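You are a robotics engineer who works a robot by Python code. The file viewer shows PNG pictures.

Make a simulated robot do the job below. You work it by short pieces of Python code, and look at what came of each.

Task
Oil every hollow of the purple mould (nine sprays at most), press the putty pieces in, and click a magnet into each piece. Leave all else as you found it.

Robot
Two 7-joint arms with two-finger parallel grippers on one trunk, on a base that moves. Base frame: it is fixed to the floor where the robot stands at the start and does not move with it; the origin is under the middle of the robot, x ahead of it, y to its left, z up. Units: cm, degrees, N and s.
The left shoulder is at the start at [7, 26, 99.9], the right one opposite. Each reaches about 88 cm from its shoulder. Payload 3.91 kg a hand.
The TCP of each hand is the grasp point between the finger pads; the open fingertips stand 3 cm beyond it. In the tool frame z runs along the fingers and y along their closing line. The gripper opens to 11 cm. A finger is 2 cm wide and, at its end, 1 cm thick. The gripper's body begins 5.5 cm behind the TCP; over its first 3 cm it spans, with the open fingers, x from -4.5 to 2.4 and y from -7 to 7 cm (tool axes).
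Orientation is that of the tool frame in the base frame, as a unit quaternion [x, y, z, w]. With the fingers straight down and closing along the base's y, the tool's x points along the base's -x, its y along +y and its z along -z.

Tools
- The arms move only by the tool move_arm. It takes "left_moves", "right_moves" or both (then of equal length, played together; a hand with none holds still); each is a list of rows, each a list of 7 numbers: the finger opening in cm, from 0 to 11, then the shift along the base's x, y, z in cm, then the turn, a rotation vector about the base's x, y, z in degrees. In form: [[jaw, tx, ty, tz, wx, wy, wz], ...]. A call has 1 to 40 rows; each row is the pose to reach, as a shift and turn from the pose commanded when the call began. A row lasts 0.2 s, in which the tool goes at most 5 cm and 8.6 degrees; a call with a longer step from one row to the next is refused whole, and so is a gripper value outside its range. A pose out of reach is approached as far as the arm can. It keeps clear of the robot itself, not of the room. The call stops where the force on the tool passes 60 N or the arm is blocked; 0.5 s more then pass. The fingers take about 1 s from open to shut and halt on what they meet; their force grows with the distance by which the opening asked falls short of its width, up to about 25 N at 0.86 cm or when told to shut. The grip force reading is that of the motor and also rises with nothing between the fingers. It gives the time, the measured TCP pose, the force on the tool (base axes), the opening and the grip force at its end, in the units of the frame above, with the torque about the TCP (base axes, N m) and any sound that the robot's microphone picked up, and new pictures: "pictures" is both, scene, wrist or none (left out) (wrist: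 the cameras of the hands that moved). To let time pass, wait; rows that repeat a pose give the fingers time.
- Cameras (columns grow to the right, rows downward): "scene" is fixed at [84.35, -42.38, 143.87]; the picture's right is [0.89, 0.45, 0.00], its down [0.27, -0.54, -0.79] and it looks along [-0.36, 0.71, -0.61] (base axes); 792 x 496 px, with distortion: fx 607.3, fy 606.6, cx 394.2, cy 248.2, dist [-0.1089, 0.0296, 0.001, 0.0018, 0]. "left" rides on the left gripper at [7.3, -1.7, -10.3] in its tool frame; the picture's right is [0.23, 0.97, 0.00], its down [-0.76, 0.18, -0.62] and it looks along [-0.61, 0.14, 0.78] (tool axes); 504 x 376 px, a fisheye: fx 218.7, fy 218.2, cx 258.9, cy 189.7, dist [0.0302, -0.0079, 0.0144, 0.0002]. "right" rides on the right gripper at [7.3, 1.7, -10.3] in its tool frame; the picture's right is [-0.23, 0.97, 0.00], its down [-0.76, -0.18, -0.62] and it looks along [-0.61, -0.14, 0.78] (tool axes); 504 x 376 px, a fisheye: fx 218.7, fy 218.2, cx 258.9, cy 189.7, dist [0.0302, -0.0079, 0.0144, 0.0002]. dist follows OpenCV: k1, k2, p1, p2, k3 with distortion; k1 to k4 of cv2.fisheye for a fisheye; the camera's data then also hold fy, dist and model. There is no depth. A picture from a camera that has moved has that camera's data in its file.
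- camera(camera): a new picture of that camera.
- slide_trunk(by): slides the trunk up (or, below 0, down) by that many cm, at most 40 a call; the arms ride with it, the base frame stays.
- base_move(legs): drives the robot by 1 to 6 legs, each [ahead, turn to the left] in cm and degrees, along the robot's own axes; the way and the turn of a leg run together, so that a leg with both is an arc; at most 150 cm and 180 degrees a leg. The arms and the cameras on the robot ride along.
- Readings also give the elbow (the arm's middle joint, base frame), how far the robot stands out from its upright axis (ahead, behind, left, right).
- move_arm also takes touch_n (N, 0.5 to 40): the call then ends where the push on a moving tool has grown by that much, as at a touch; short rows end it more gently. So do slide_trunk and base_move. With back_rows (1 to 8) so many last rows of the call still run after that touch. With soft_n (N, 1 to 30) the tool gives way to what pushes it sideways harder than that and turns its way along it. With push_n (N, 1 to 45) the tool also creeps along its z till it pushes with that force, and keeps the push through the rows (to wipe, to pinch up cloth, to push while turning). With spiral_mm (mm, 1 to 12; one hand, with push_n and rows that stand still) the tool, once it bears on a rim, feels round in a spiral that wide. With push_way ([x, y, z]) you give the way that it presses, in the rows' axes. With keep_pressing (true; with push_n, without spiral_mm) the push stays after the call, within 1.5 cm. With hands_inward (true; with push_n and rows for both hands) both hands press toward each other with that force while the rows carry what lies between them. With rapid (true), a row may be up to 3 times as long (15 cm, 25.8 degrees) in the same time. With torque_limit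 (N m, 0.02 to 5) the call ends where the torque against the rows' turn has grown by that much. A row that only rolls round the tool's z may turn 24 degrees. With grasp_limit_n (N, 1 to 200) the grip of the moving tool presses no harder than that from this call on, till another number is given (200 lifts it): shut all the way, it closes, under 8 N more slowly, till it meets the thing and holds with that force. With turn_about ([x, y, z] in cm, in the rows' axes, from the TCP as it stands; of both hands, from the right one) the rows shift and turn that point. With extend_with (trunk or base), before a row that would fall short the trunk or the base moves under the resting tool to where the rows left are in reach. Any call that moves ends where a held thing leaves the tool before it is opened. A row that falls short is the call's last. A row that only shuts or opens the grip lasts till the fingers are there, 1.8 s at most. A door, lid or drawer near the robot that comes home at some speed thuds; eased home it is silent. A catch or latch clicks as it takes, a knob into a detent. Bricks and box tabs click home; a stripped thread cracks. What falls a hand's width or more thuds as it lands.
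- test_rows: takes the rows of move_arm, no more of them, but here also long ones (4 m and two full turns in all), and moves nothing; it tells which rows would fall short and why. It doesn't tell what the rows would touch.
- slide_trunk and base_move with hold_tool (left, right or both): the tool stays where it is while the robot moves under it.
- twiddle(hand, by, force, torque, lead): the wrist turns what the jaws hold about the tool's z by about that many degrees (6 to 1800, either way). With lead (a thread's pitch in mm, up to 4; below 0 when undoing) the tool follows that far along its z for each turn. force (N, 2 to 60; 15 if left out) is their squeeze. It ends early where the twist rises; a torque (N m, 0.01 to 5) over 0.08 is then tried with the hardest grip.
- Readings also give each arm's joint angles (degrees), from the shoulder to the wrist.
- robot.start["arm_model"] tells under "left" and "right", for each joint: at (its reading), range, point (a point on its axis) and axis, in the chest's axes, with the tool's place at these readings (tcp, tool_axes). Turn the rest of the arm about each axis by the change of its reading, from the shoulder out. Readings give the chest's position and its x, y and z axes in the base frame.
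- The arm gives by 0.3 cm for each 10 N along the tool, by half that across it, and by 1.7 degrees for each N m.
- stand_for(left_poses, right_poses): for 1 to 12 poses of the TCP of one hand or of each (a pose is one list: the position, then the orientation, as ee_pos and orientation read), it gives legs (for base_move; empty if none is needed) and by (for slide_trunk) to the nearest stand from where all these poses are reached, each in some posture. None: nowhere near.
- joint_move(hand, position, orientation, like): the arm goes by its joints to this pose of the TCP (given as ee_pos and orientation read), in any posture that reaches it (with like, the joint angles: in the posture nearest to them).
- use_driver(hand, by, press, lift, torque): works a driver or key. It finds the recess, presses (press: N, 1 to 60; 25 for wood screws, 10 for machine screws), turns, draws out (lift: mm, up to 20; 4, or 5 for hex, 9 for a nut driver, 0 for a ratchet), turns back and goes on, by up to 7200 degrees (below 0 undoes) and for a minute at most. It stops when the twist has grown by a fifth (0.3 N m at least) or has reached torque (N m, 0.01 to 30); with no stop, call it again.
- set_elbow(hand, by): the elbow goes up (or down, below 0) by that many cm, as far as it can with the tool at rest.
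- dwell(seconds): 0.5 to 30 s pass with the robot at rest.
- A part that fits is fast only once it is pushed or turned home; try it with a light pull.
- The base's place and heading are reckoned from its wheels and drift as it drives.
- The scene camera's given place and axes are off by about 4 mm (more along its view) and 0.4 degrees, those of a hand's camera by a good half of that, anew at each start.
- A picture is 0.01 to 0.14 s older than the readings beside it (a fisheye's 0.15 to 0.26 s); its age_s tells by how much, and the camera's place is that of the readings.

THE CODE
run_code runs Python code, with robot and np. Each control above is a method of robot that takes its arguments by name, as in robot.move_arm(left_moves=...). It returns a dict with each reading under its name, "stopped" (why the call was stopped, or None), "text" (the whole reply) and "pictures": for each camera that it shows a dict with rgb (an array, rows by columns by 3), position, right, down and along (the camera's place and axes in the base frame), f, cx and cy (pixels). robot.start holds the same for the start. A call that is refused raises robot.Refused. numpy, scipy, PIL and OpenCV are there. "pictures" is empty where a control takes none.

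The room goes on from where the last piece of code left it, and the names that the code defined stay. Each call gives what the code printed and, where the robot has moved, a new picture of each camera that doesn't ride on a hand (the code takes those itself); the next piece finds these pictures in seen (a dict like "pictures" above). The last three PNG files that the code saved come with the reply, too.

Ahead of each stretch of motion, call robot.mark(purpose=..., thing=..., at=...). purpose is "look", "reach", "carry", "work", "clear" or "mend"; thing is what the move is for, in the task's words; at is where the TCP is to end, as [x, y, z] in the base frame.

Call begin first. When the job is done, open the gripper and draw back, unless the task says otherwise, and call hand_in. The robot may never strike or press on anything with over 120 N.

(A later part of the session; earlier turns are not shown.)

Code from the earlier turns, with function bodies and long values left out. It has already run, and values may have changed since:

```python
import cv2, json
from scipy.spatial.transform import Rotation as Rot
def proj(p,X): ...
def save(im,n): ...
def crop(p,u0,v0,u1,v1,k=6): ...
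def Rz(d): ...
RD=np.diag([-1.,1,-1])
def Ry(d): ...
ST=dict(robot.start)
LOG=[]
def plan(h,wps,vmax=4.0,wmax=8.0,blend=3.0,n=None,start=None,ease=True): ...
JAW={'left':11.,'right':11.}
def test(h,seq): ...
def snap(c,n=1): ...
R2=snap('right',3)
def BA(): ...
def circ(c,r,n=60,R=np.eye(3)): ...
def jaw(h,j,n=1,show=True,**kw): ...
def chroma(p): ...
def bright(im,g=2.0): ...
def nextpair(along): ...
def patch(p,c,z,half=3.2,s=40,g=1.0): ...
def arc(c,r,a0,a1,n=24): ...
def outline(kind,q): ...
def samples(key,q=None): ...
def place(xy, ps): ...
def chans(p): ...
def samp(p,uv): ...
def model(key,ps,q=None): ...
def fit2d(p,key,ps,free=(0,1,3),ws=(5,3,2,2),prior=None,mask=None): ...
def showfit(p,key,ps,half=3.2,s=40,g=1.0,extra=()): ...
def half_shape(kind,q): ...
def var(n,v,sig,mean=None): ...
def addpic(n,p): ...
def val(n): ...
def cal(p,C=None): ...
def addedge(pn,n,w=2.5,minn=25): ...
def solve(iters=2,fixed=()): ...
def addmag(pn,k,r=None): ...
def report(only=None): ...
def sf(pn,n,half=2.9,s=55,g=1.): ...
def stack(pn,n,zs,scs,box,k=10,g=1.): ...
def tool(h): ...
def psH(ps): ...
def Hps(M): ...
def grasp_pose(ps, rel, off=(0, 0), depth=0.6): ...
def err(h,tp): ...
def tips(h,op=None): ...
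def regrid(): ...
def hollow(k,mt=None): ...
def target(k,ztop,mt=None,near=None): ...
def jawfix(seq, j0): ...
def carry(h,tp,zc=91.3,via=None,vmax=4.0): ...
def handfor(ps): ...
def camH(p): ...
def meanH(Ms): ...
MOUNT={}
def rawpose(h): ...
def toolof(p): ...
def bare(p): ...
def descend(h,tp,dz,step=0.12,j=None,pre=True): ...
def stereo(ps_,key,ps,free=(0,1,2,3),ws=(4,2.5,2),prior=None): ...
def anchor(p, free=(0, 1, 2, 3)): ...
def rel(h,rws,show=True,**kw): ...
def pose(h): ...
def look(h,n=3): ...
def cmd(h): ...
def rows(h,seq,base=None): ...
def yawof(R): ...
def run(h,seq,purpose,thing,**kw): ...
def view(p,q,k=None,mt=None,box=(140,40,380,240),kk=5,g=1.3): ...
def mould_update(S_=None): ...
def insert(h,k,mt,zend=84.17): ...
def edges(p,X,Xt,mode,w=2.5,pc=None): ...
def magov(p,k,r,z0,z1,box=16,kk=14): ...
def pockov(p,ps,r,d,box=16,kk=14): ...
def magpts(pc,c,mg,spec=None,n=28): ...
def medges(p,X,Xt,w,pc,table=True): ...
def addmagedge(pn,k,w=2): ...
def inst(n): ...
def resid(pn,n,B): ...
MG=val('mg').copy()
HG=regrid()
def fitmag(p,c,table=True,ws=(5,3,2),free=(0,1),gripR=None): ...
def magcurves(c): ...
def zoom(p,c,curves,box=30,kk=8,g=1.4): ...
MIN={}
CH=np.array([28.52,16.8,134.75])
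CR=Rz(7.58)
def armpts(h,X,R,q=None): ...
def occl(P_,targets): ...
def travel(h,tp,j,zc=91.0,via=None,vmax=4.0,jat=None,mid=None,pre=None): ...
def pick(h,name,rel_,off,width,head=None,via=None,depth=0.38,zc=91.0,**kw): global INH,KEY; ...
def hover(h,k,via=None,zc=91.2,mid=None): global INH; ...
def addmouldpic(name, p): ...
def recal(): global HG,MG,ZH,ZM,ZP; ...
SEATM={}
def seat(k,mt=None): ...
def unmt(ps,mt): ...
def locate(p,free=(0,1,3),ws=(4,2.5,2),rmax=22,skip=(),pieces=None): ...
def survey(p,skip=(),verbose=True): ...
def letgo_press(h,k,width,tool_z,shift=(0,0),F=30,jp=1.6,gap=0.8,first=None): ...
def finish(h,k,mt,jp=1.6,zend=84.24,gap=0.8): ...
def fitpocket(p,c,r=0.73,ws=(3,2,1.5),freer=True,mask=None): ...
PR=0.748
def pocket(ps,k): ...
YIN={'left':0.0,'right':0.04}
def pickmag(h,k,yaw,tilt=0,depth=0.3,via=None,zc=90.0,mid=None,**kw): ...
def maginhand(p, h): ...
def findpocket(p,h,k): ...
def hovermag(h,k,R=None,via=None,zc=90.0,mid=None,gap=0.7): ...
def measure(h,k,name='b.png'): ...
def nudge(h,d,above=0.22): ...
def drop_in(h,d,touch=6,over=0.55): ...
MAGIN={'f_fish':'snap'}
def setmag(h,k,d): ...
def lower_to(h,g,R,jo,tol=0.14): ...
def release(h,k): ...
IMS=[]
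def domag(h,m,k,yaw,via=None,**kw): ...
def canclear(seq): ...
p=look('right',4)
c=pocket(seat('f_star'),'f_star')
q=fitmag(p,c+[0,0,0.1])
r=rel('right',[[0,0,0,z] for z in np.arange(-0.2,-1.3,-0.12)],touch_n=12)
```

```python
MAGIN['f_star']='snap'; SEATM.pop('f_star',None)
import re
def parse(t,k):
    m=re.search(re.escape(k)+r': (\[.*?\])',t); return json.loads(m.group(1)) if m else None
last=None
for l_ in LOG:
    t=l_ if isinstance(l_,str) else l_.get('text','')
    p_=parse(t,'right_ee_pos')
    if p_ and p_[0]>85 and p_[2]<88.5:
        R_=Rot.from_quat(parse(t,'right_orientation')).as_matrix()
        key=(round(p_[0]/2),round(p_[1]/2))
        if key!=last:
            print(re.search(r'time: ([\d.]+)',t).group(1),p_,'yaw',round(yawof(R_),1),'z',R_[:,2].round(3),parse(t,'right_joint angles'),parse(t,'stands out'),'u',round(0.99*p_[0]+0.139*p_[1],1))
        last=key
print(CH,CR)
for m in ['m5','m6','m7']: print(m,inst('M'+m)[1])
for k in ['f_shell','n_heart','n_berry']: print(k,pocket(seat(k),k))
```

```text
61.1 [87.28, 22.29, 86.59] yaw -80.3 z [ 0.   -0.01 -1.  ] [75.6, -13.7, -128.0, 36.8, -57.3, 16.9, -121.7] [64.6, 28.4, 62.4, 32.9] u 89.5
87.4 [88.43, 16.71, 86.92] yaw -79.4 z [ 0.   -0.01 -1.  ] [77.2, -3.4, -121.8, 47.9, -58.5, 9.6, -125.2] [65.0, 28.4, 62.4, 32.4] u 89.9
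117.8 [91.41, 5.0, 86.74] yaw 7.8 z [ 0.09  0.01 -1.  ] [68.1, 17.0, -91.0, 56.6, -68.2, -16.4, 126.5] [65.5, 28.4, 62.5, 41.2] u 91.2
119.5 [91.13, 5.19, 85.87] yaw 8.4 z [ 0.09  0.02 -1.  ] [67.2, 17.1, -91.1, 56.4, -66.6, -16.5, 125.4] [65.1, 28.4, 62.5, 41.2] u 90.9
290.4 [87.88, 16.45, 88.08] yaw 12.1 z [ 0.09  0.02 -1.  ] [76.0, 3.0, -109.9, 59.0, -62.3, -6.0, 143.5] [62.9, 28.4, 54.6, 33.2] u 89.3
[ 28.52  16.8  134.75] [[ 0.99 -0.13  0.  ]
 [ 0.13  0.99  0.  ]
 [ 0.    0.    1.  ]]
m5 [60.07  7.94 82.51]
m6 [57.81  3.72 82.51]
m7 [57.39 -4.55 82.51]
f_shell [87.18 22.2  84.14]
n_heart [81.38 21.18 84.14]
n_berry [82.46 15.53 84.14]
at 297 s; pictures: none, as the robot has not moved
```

```python
for m,k,yaw in [('m5','f_shell',35),('m5','f_shell',42),('m6','n_heart',45),('m7','n_berry',55)]:
    c=inst('M'+m)[1]; R=Rz(yaw)@RD
    Q,e,mg_,pts=armpts('right',c+[0,0,3],R); Q2,e2,mg2,pts2=armpts('right',pocket(seat(k),k)+[0,0,3.2],R)
    print(m,k,yaw,Q.round(0),round(float(e),2),Q2.round(0),round(float(e2),2))
    seq=travel('right',(c+[0,0,3.9],R),2.6,zc=90.0)
    print('  can',canclear(seq),canclear([(pocket(seat(k),k)+[0,0,3.2],R,0)]),len(seq),test('right',seq)[:80])
```

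```text
m5 f_shell 35 [  66.   15. -115.  118.  -73.  -35.  164.] 0.0 [  71.  -12. -103.   30.  -70.   -2.  106.] 0.0
  can 2.5 9.2 12 every row is in reach
m5 f_shell 42 [  66.   15. -116.  118.  -72.  -35.  158.] 0.0 [  71.  -12. -105.   31.  -69.   -0.  100.] 0.0
  can 2.6 9.6 12 every row is in reach
m6 n_heart 45 [  65.   20. -118.  124.  -71.  -40.  156.] 0.0 [  72.   -2. -103.   60.  -70.  -10.  115.] 0.0
  can 1.8 8.5 13 every row is in reach
m7 n_berry 55 [  61.   38. -115.  129.  -69.  -44.  130.] 0.0 [  73.    6. -105.   69.  -68.   -9.  105.] 0.0
  can 0.4 3.1 14 every row is in reach
at 297 s; pictures: scene
```

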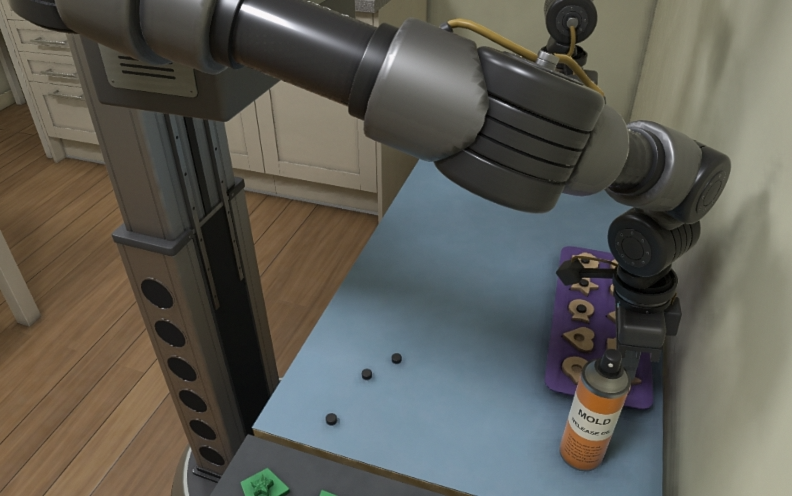

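```python
c=inst('Mm5')[1]; R=Rz(42)@RD
seq=travel('right',(c+[0,0,3.9],R),2.6,zc=90.0,mid=(74,15.5,91.0)); print(canclear(seq))
assert canclear(seq)>2.5
p=pickmag('right','m5',42,depth=0.27,mid=(74,15.5,91.0))
Sa,mt,n,e=mould_update(); survey(Sa,verbose=False)
p,d=hovermag('right','f_shell',gap=0.65)
print(ST.get('stands out'))
```

```text
3.0
t 300.0 stopped: None {"right joints allow a turn about the tool's z of": [10.0, -330.0]}
  right [60.1, 7.73, 86.5] F [-0.7, -0.8, 0.6] open 2.59 0.1 q [69.7, 14.2, -119.1, 119.5, -69.0, -33.6, 159.8]
seen (array([59.84,  7.7 , 82.51]), 36, 0.19) d [-0.23 -0.24  0.  ]
at grasp, err [-0.1   0.19  0.03  0.04  0.06  0.43]
t 301.3 stopped: None {"right joints allow a turn about the tool's z of": [10.0, -330.0]}
  right [59.84, 8.06, 85.56] F [-0.9, 0.0, 0.5] open 1.25 25.1 q [69.4, 13.3, -120.5, 118.5, -67.5, -34.1, 159.0]
gripped (array([59.78,  7.99, 82.51]), 22, 0.17) in hand [0.02 0.03 3.04] grip depth 0.28
t 304.1 stopped: None {"right joints allow a turn about the tool's z of": [170.0, -310.0]}
  right [87.35, 22.22, 88.06] F [0.1, -0.7, -0.2] open 1.25 24.9 q [75.9, -11.6, -119.1, 38.2, -62.4, 11.1, 111.2]
magnet in hand [0.02 0.04 3.04] 22 0.28
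mould [ 0.01 -0.33 -0.18  0.11] 438 0.17 | own outline [-0.01  0.01] (30, 0.27920754162145656) | rim [-0.04 -0.02] 22 0.26
rim less magnet bottom [-0.14 -0.44 -0.78]
[64.3, 28.4, 54.6, 32.8]
at 304 s; pictures: scene, a.png, b.png
```

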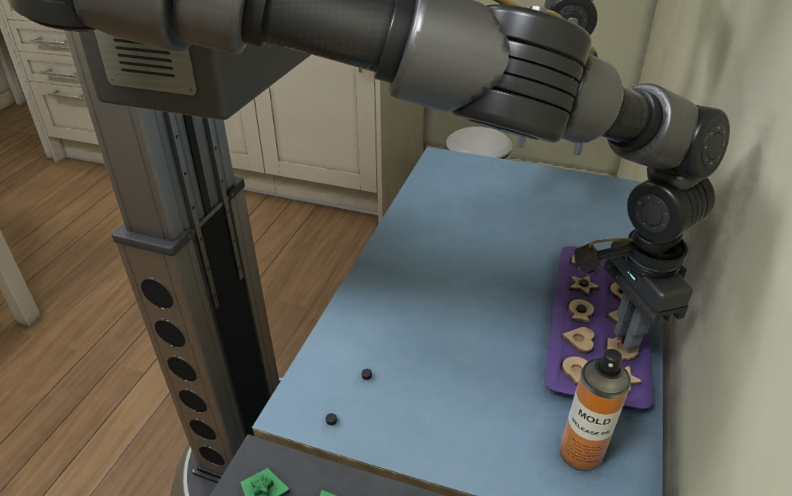

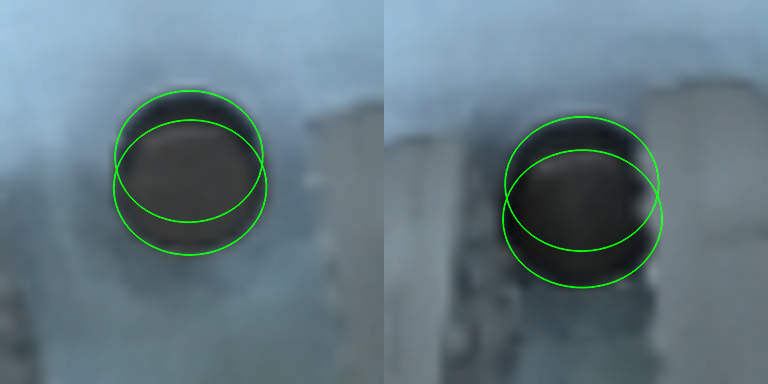

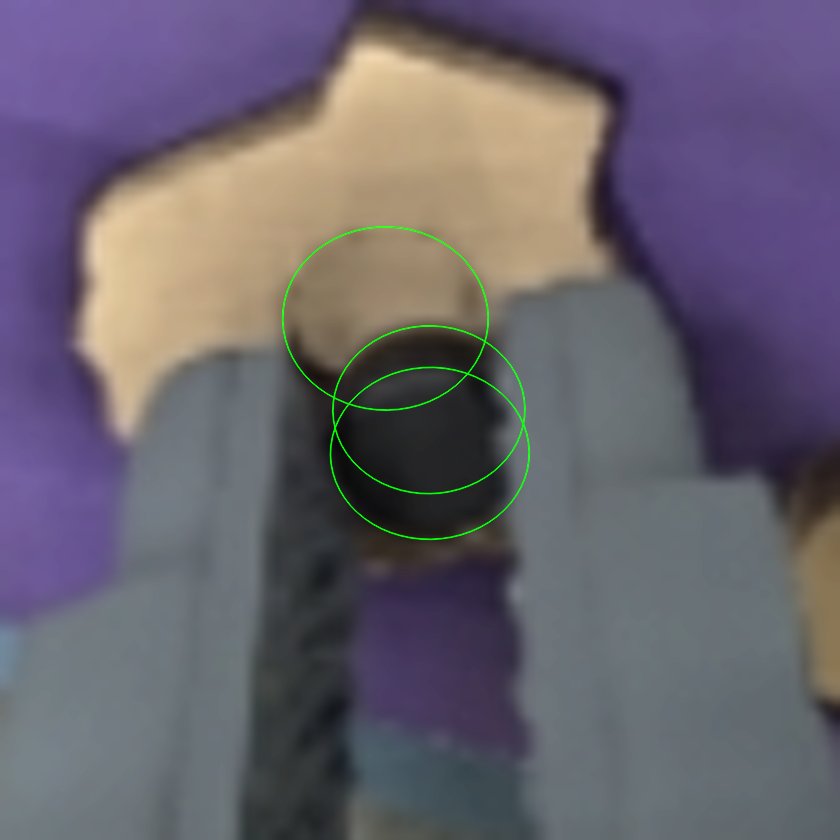

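```python
heard,p,d=setmag('right','f_shell',d); print('=====',heard)
if heard=='snap':
    IMS.append(release('right','f_shell')); save(np.hstack(IMS[-4:]),'c.png')
```

```text
magnet in hand [0.03 0.04 3.04] 22 0.34
mould [-0.04 -0.15  0.04  0.13] 397 0.18 | own outline [-0.03  0.02] (20, 0.2509741184999869) | rim [-0.02  0.01] 0 9
rim less magnet bottom [ 0.03  0.16 -0.15]
t 306.8 stopped: stopped in row 7 (right hand): the force on the tool changed by as much as was asked; the commanded pose now lies on the row's line, as far along as the tool got {"right joints allow a turn about the tool's z of": [170.0, -300.0], 'heard': 'snap'}
  right [87.21, 22.25, 87.33] F [-0.7, 1.7, -1.3] open 1.25 24.9 q [75.0, -11.1, -119.0, 38.1, -61.9, 10.4, 110.9]
magnet in hand [-0.04  0.04  3.04] 22 0.7
mould [ 0.02 -0.07  0.06  0.13] 393 0.19 | own outline [-0.01 -0.06] (23, 0.7902583009876266) | rim [-0.01 -0.03] 0 9
rim less magnet bottom [-0.02 -0.05  0.26]
===== snap
at 308 s; pictures: scene, b.png, c.png
```

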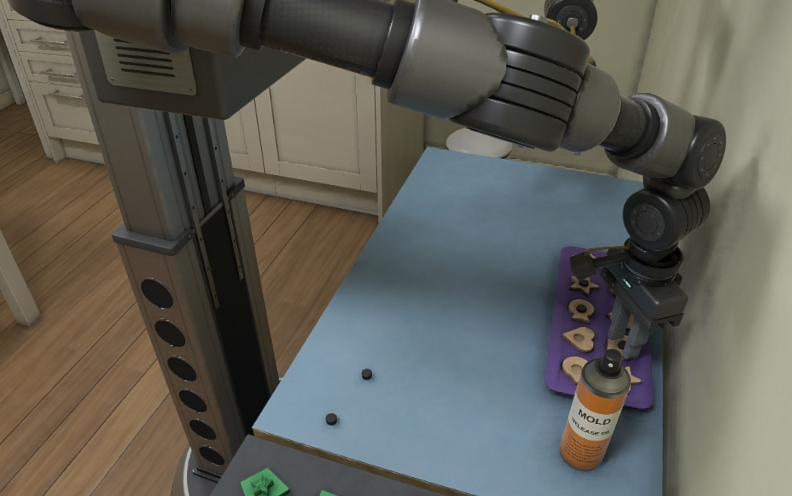

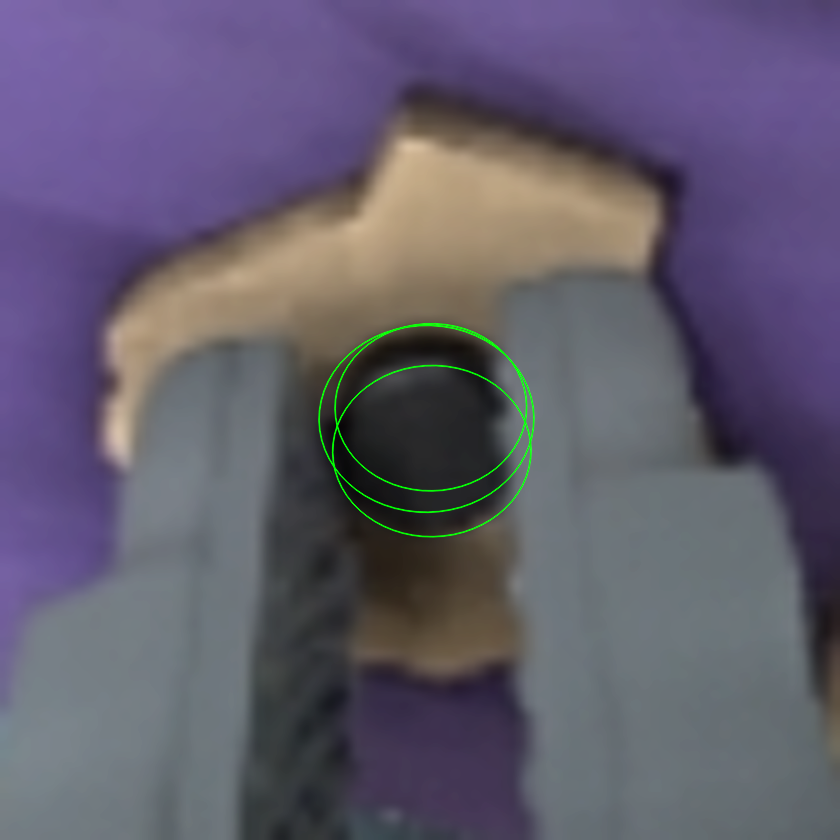

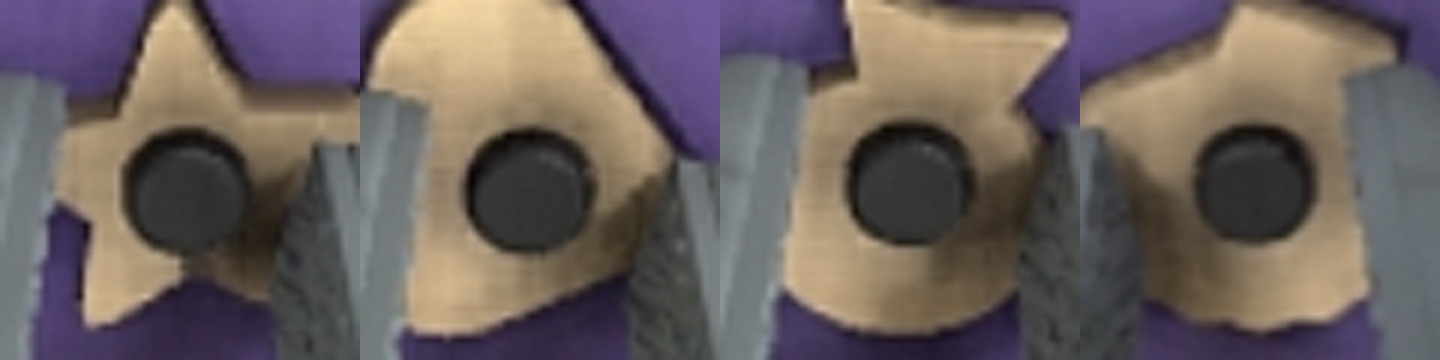

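```python
c=inst('Mm6')[1]; R=Rz(46)@RD
seq=travel('right',(c+[0,0,3.9],R),2.6,zc=90.0); print(canclear(seq))
assert canclear(seq)>2.5
p=pickmag('right','m6',46,depth=0.27)
Sa,mt,n,e=mould_update(); survey(Sa,verbose=False)
p,d=hovermag('right','n_heart',gap=0.65)
```

```text
5.5
t 310.7 stopped: None {"right joints allow a turn about the tool's z of": [10.0, -330.0]}
  right [57.79, 3.73, 86.34] F [-0.5, -0.1, -0.3] open 2.55 0.1 q [67.7, 18.7, -121.4, 125.1, -69.7, -38.9, 157.2]
seen (array([57.8 ,  3.49, 82.51]), 36, 0.1) d [-0.01 -0.23  0.  ]
at grasp, err [ 0.01  0.1   0.05 -0.12 -0.35  0.2 ]
t 312.3 stopped: None {"right joints allow a turn about the tool's z of": [20.0, -330.0]}
  right [57.73, 3.76, 85.61] F [0.5, 0.6, 0.3] open 1.25 24.9 q [66.6, 19.5, -121.5, 124.3, -68.6, -40.3, 154.8]
gripped (array([57.72,  3.68, 82.51]), 22, 0.31) in hand [-0.    0.02  3.12] grip depth 0.2
t 315.1 stopped: None {"right joints allow a turn about the tool's z of": [60.0, -310.0]}
  right [81.12, 21.28, 88.26] F [0.1, 0.2, 0.7] open 1.25 24.8 q [76.5, -2.3, -112.4, 65.3, -64.5, -3.7, 120.9]
magnet in hand [-0.02  0.04  3.12] 21 0.31
mould [-0.02 -0.06 -0.05  0.14] 254 0.18 | own outline [-0.02  0.03] (39, 0.2531681465669649) | rim [0.   0.02] 14 0.11
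rim less magnet bottom [ 0.13 -0.16 -0.72]
at 315 s; pictures: scene, a.png, b.png
```

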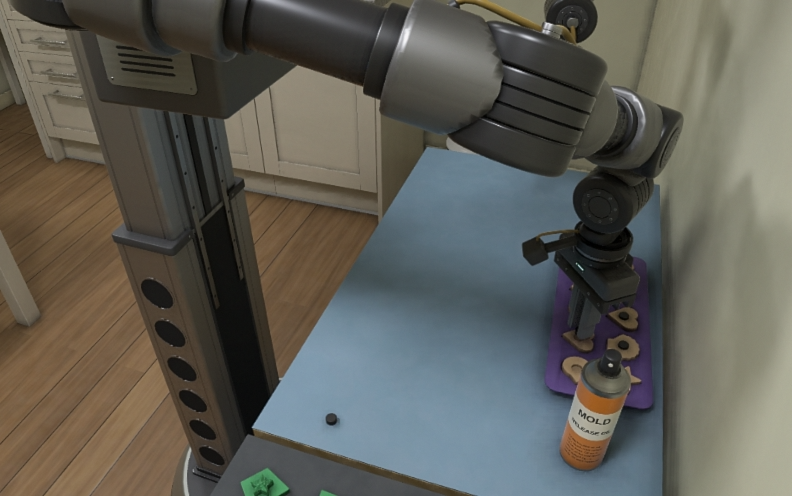

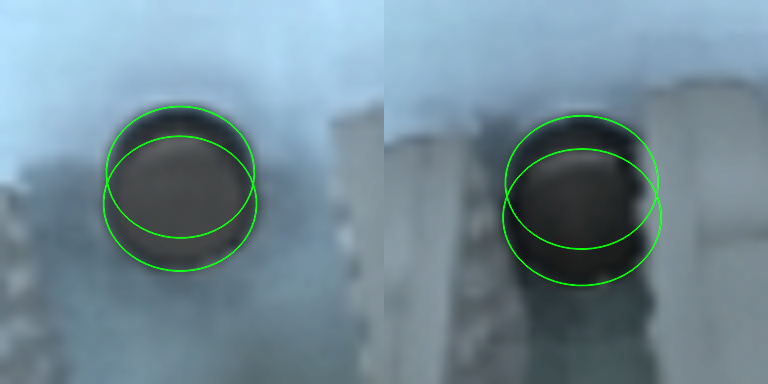

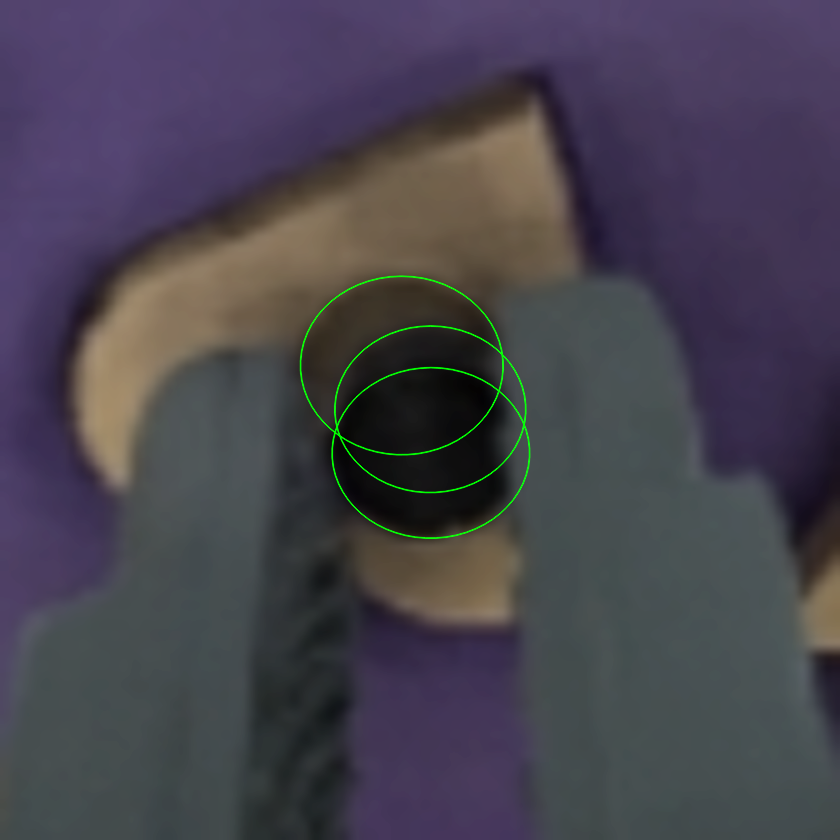

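```python
heard,p,d=setmag('right','n_heart',d); print('=====',heard)
if heard=='snap':
    IMS.append(release('right','n_heart')); save(np.hstack(IMS[-4:]),'c.png')
```

```text
magnet in hand [0.02 0.04 3.12] 21 0.47
mould [-0.01 -0.13  0.03  0.06] 237 0.17 | own outline [-0.03  0.02] (34, 0.3591698462175593) | rim [-0.01  0.01] 0 9
rim less magnet bottom [-0.03  0.07 -0.14]
t 318.1 stopped: stopped in row 7 (right hand): the force on the tool changed by as much as was asked; the commanded pose now lies on the row's line, as far along as the tool got {"right joints allow a turn about the tool's z of": [70.0, -310.0], 'heard': 'snap'}
  right [81.4, 21.06, 87.37] F [-3.4, 0.2, 1.3] open 1.25 24.5 q [76.1, -2.9, -114.4, 63.4, -62.8, -2.3, 120.0]
magnet in hand [-0.05  0.04  3.12] 22 0.61
mould [-0.01 -0.13  0.06  0.12] 241 0.17 | own outline [ 0.03 -0.  ] (35, 0.19896322014861714) | rim [ 0.01 -0.  ] 0 9
rim less magnet bottom [-0.07 -0.06  0.33]
===== snap
at 319 s; pictures: scene, b.png, c.png
```

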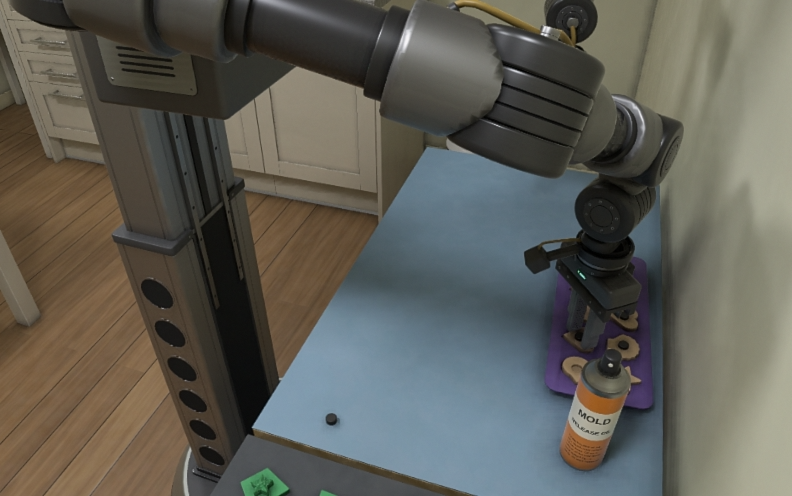

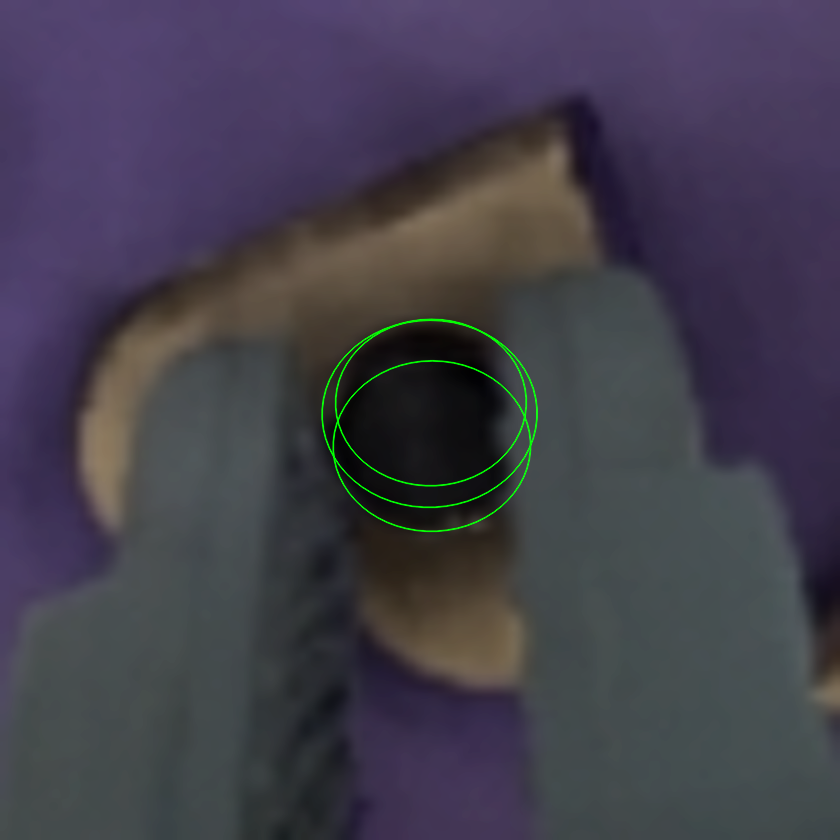

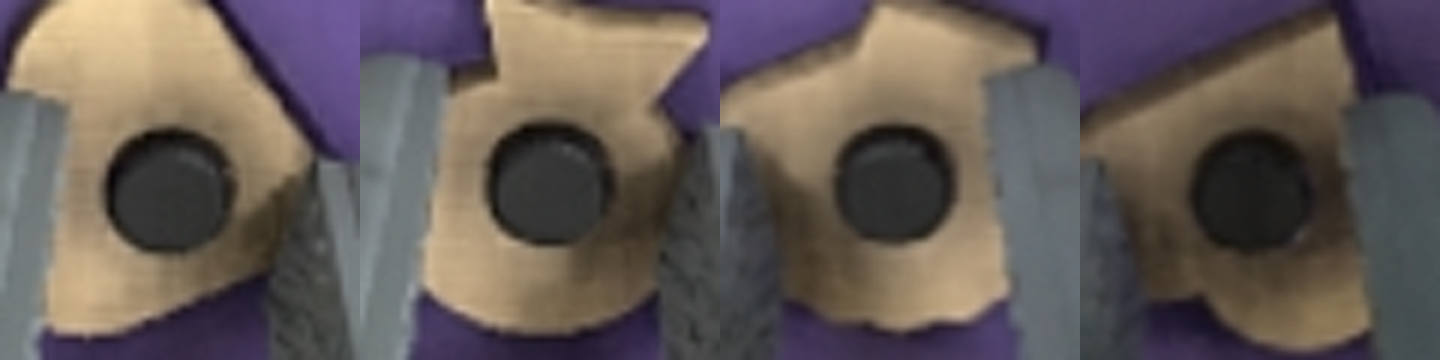

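```python
c=inst('Mm7')[1]; R=Rz(46)@RD
seq=travel('right',(c+[0,0,3.9],R),2.6,zc=90.0); print(canclear(seq),test('right',seq)[:60])
pk=pocket(seat('n_berry'),'n_berry')
for mid in [None,(69,11,91.7)]:
    a=c+[0,0,8.5]; b=pk+[0,0,7]
    m_=(a+b)/2 if mid is None else np.array(mid)
    s_=[(a+(m_-a)*t,R,0) for t in np.linspace(0,1,10)]+[(m_+(b-m_)*t,R,0) for t in np.linspace(0,1,10)]
    print(mid,canclear(s_))
pr=look('right'); pl=look('left')
save(np.hstack([bright(R2['rgb'],1.2),bright(pr['rgb'],1.2),bright(pl['rgb'],1.2)]),'a.png')
```

```text
6.1 every row is in reach
None 2.2
(69, 11, 91.7) 2.7
at 319 s; pictures: scene, a.png
```

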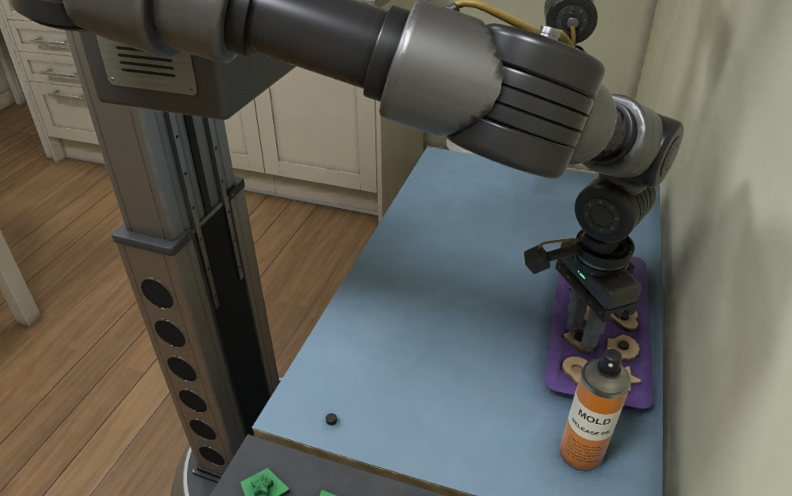

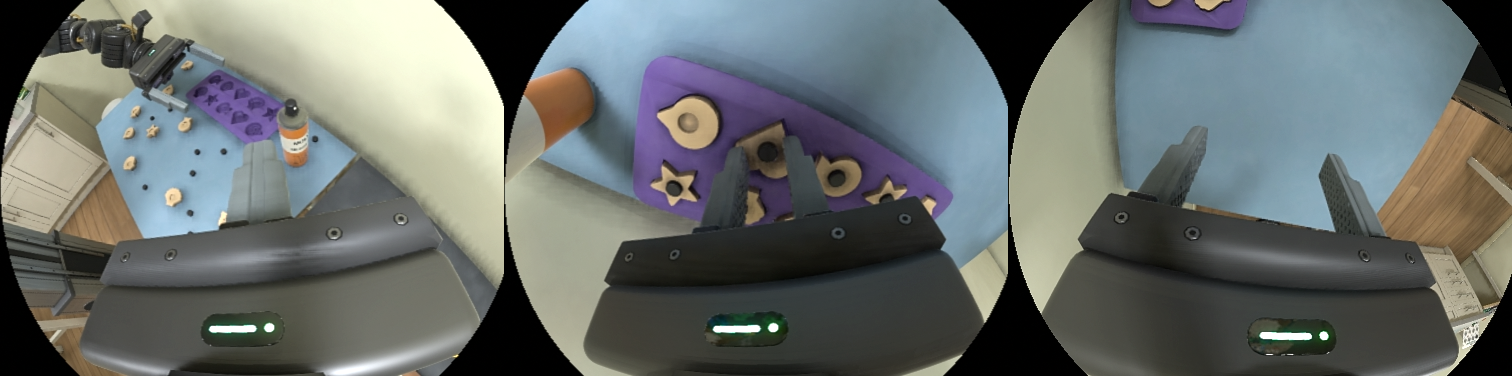

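```python
p=pickmag('right','m7',52,depth=0.27)
Pm7=p
Sa,mt,n,e=mould_update(); survey(Sa,verbose=False)
R=Rz(yawof(pose('right')[1]))@RD
m=MIN['right'].copy(); m[1]=YIN['right']; c=pocket(seat('n_berry'),'n_berry')+[0,0,0.65+MG[1]/2]
seq=travel('right',(c-R@m,R),0.,zc=90.0,mid=(69,10,91.0)); print('can',canclear(seq)); assert canclear(seq)>2.5
p,d=hovermag('right','n_berry',gap=0.65,mid=(69,10,91.0))
```

```text
t 321.8 stopped: None {"right joints allow a turn about the tool's z of": [30.0, -300.0]}
  right [57.1, -4.58, 86.35] F [-0.3, 0.5, 0.4] open 2.58 0.1 q [66.0, 35.4, -122.5, 130.3, -64.1, -44.0, 136.0]
seen (array([57.23, -4.71, 82.51]), 36, 0.13) d [-0.16 -0.16  0.  ]
at grasp, err [ 0.13  0.01  0.08  0.11 -0.09  0.19]
t 323.3 stopped: None {"right joints allow a turn about the tool's z of": [40.0, -300.0]}
  right [57.31, -4.64, 85.59] F [-1.1, -0.4, 0.7] open 1.26 24.6 q [65.0, 36.2, -122.1, 128.9, -62.6, -44.6, 132.8]
gripped (array([57.27, -4.78, 82.51]), 22, 0.17) in hand [0.2  0.03 3.1 ] grip depth 0.22
can 3.0
t 326.3 stopped: None {"right joints allow a turn about the tool's z of": [70.0, -300.0]}
  right [82.55, 15.76, 88.29] F [-0.4, -0.2, -0.2] open 1.26 25.0 q [77.8, 5.6, -113.7, 71.9, -62.5, -4.2, 113.3]
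magnet in hand [0.19 0.04 3.1 ] 22 0.4
mould [ 0.07 -0.01 -0.04 -0.26] 79 0.18 | own outline [ 0.04 -0.04] (31, 0.43659183916354216) | rim [ 0.02 -0.1 ] 17 0.09
rim less magnet bottom [ 0.05 -0.05 -0.79]
at 326 s; pictures: scene, a.png, b.png
```

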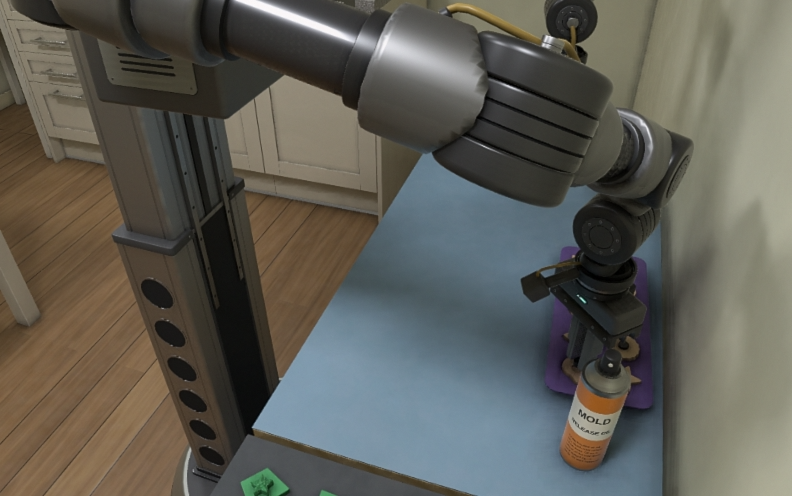

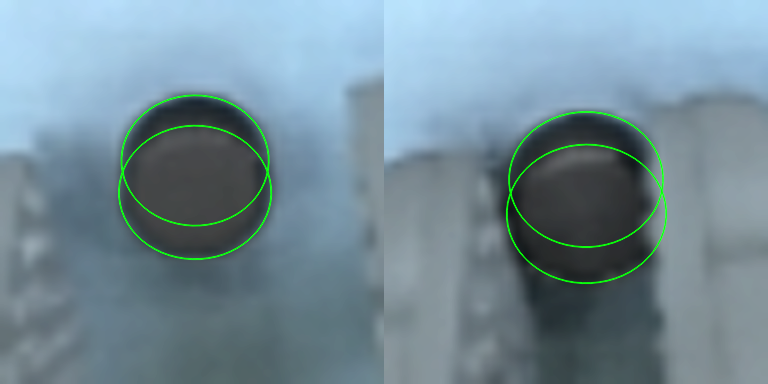

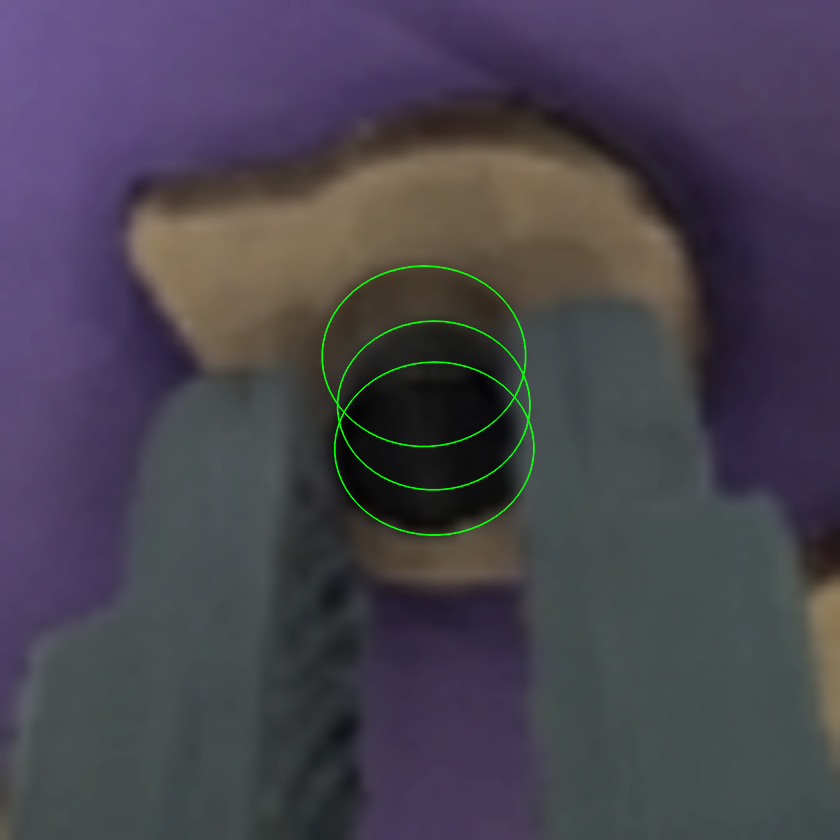

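```python
heard,p,d=setmag('right','n_berry',d); print('=====',heard)
if heard=='snap':
    IMS.append(release('right','n_berry')); save(np.hstack(IMS[-4:]),'c.png')
print(MAGIN)
```

```text
t 327.8 stopped: stopped in row 5 (right hand): the force on the tool changed by as much as was asked; the commanded pose now lies on the row's line, as far along as the tool got {"right joints allow a turn about the tool's z of": [70.0, -300.0]}
  right [82.6, 15.67, 87.66] F [-0.4, -0.8, 0.2] open 1.26 25.3 q [77.1, 5.2, -113.9, 70.5, -62.0, -4.2, 112.4]
magnet in hand [0.18 0.04 3.1 ] 14 0.26
mould [-0.   -0.11  0.09  0.08] 115 0.2 | own outline [-0.01  0.02] (32, 0.279682477211112) | rim [0.04 0.01] 8 0.04
rim less magnet bottom [-0.02 -0.09  0.  ]
===== None
{'f_fish': 'snap', 'f_berry': 'snap', 'n_shell': 'snap', 'n_star': 'snap', 'f_heart': 'snap', 'n_fish': 'snap', 'f_star': 'snap', 'f_shell': 'snap', 'n_heart': 'snap'}
at 328 s; pictures: scene, b.png
```

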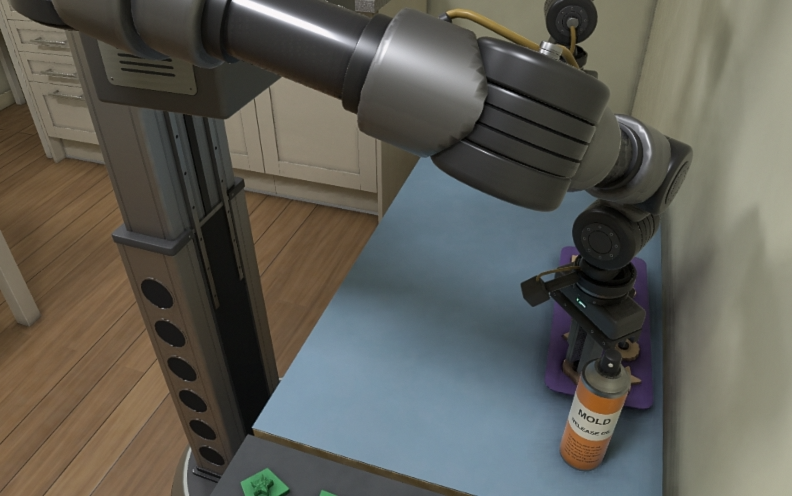

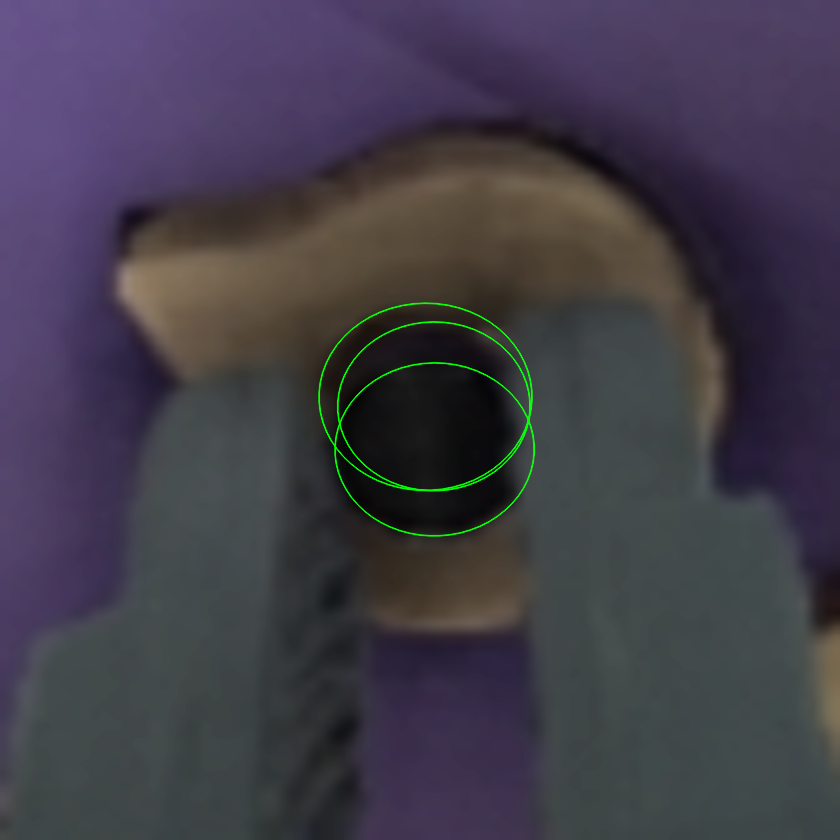

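```python
robot.mark(purpose='work',thing='click the magnet into the drop putty piece',at=[82.6,15.6,87.3])
dx,dy=-0.03,-0.11
r=rel('right',[[0,dx,dy,0.08]]*2+[[0,dx,dy,z] for z in np.arange(-0.03,-0.7,-0.11)],touch_n=6)
heard=r.get('heard'); p,d=measure('right','n_berry')
if heard=='snap':
    MAGIN['n_berry']=heard
    IMS.append(release('right','n_berry')); save(np.hstack(IMS[-4:]),'c.png')
```

```text
t 330.0 stopped: stopped in row 9 (right hand): the force on the tool changed by as much as was asked; the commanded pose now lies on the row's line, as far along as the tool got {"right joints allow a turn about the tool's z of": [70.0, -300.0], 'heard': 'snap'}
  right [82.64, 15.61, 87.32] F [-1.3, -0.1, 0.6] open 1.26 25.2 q [76.7, 5.2, -114.0, 70.0, -61.8, -4.3, 112.0]
magnet in hand [0.15 0.04 3.1 ] 22 0.67
mould [-0.07 -0.09  0.    0.2 ] 112 0.23 | own outline [-0.02  0.04] (29, 0.6984737647983816) | rim [-0.01  0.02] 0 9
rim less magnet bottom [-0.02 -0.01  0.27]
at 331 s; pictures: scene, b.png, c.png
```

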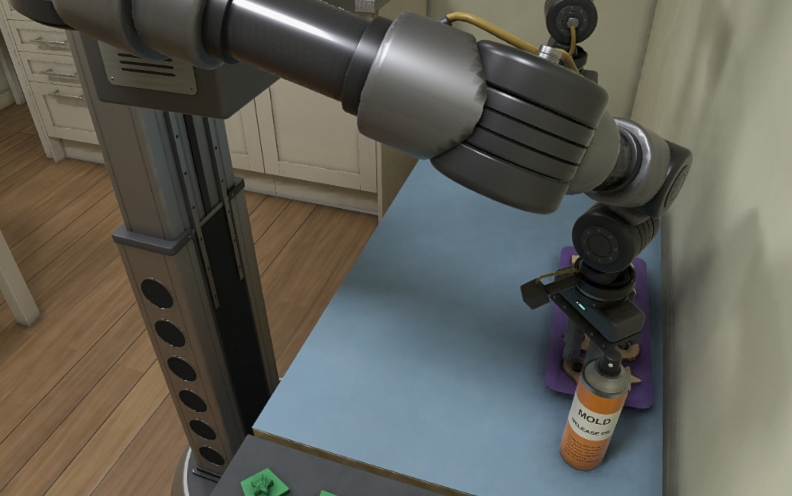

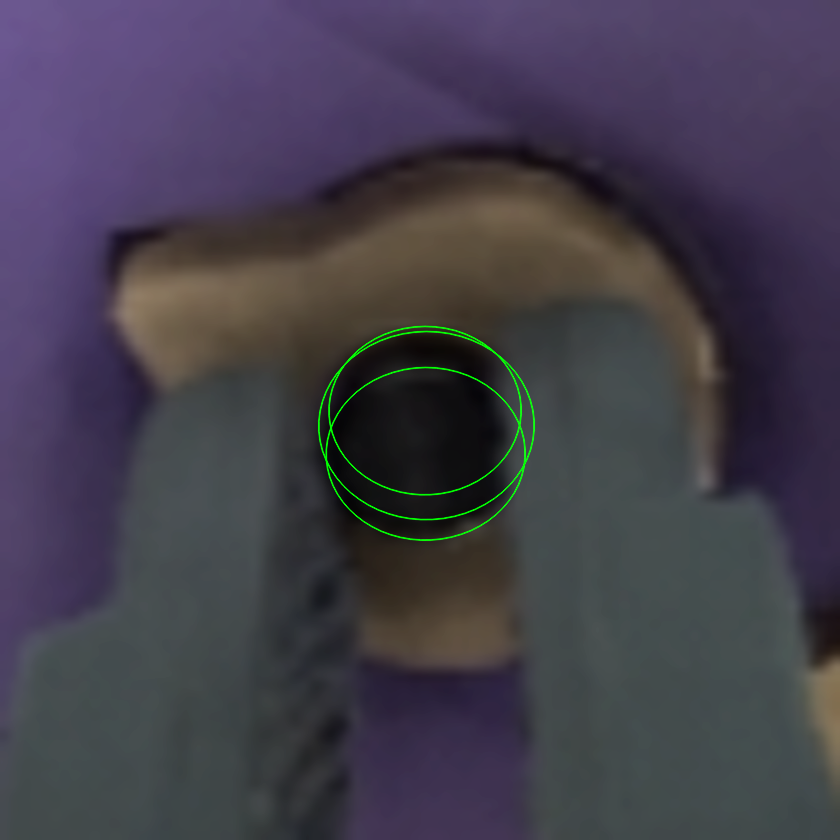

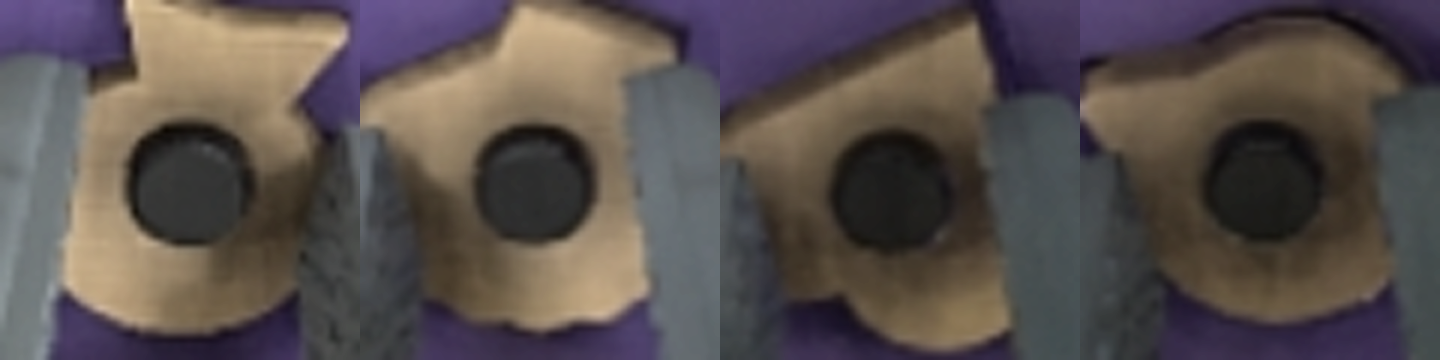

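```python
KS=list(HG.keys()); print(KS)
pr=look('right')
ims=[]
for X_,yw,tl in [((75,25,98),12,0),((77,26,99),12,0),((72,24,97),12,15)]:
    R=Rz(yw)@Ry(-tl)@RD
    G=np.eye(4); G[:3,:3]=R; G[:3,3]=X_; Cm=G@MOUNT['right']
    q=dict(pr); q['position']=Cm[:3,3]; q['right'],q['down'],q['along']=Cm[:3,:3].T
    im=pr['rgb'].copy()
    for k in KS:
        uv=proj(q,pocket(seat(k),k))[0]; cv2.circle(im,(int(uv[0]),int(uv[1])),10,(255,0,0),1)
    for s in(-1,1):
        pts=np.array([[x,s*y,z] for x,y,z in[(1,5.4,3),(-1,5.4,3),(-1,5.4,-5),(1,6.6,-5),(1,6.4,3)]])@R.T+X_
        cv2.polylines(im,[proj(q,pts).astype(np.int32)],True,(0,255,0),1)
    ims.append(im)
save(np.hstack(ims),'a.png')
```

```text
['f_fish', 'n_shell', 'f_berry', 'n_star', 'f_heart', 'n_fish', 'f_shell', 'n_heart', 'f_star', 'n_berry']
at 331 s; pictures: a.png
```

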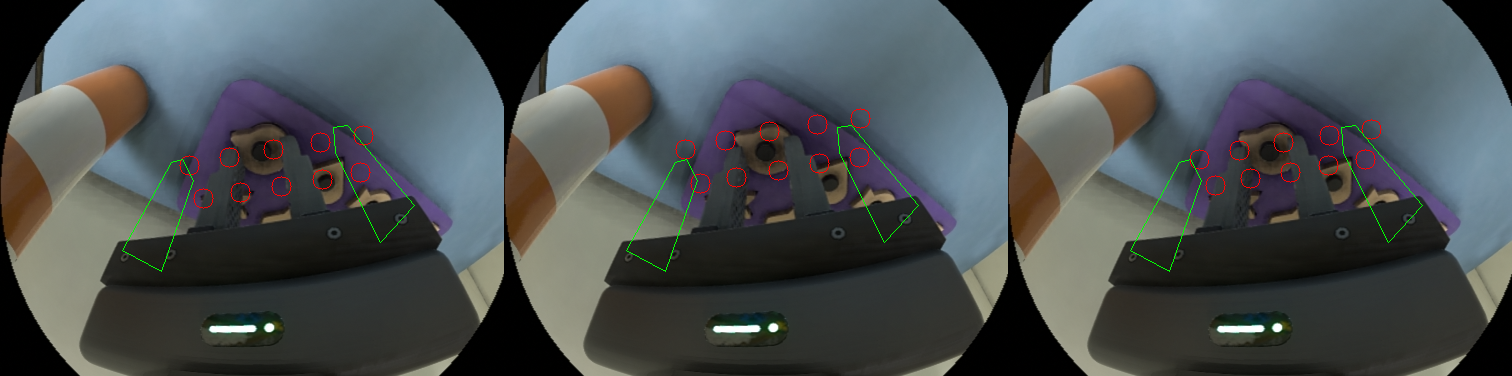

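```python
R=Rz(14)@Ry(-18)@RD; X_=np.array([77,26,99.])
p0,R0=cmd('right')
Rmid=Rot.from_matrix([R0,R]).mean([.6,.4]).as_matrix()
seq=plan('right',[(p0+[-0.2,0.3,3.5],R0,2.6),(np.array([79.5,21,95.5]),Rmid,5.5),(X_,R,8.0)],blend=3.0,vmax=3.0)
print(len(seq),canclear(seq)); 
for s in seq: print(s[0].round(1),round(yawof(s[1])),round(s[2],1))
assert canclear(seq)>2.5
r=run('right',seq,'clear','purple mould')
pr=look('right',6); Pfin=pr
Sfin=snap('scene',6)
save(bright(cv2.resize(pr['rgb'][20:220,120:420],None,fx=5,fy=5,interpolation=cv2.INTER_CUBIC),1.2),'a.png')
save(bright(crop(Sfin,520,230,690,420,6),1.3),'b.png')
```

```text
9 3.1
[82.5 15.6 88.6] 52 2.6
[82.1 16.4 90.9] 52 2.6
[81.2 17.9 92.7] 46 3.8
[80.2 19.7 94.3] 41 4.8
[79.3 21.4 95.7] 35 5.7
[78.6 22.8 96.7] 29 6.4
[77.9 24.2 97.7] 22 7.1
[77.2 25.5 98.7] 16 7.8
[77. 26. 99.] 14 8.0
Traceback (most recent call last):
  File "code98", line 8, in <module>
    r=run('right',seq,'clear','purple mould')
  File "code44", line 42, in run
    if 'every row is in reach' not in tt: raise RuntimeError(tt)
                                          ^^^^^^^^^^^^^^^^^^^^^^
RuntimeError: right hand would fall short: row 9 (row 9: joint 5, 7 at its end (1 is at the shoulder); short by 0.7 cm and 3.0 degrees; another posture of the arm reaches the last pose; with extend_with the robot looks for a place from which the rows are in reach)
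at 331 s; pictures: scene
```

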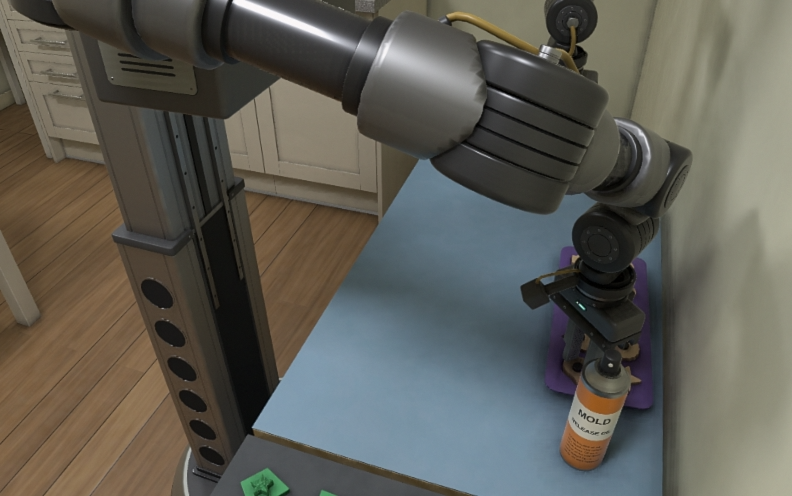

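```python
R=Rz(8)@Ry(-14)@Rz(22)@RD; X_=np.array([78,26,98.5])
p0,R0=cmd('right')
Rmid=Rot.from_matrix([R0,R]).mean([.6,.4]).as_matrix()
seq=plan('right',[(p0+[-0.2,0.3,3.5],R0,2.6),(np.array([80,21,95.3]),Rmid,5.5),(X_,R,8.0)],blend=3.0,vmax=3.0)
print(len(seq),canclear(seq)); 
assert canclear(seq)>2.5
r=run('right',seq,'clear','purple mould')
pr=look('right',6); Pfin=pr
Sfin=snap('scene',6)
save(bright(cv2.resize(pr['rgb'][20:240,120:420],None,fx=5,fy=5,interpolation=cv2.INTER_CUBIC),1.2),'a.png')
save(bright(crop(Sfin,520,230,690,420,6),1.3),'b.png')
```

```text
7 3.1
t 332.4 stopped: None {"right joints allow a turn about the tool's z of": [10.0, -350.0]}
  right [78.06, 26.0, 98.5] F [0.3, 0.4, -0.1] open 8.01 0.1 q [84.8, -4.7, -105.3, 86.9, -75.3, -18.5, 159.5]
at 332 s; pictures: scene, a.png, b.png
```

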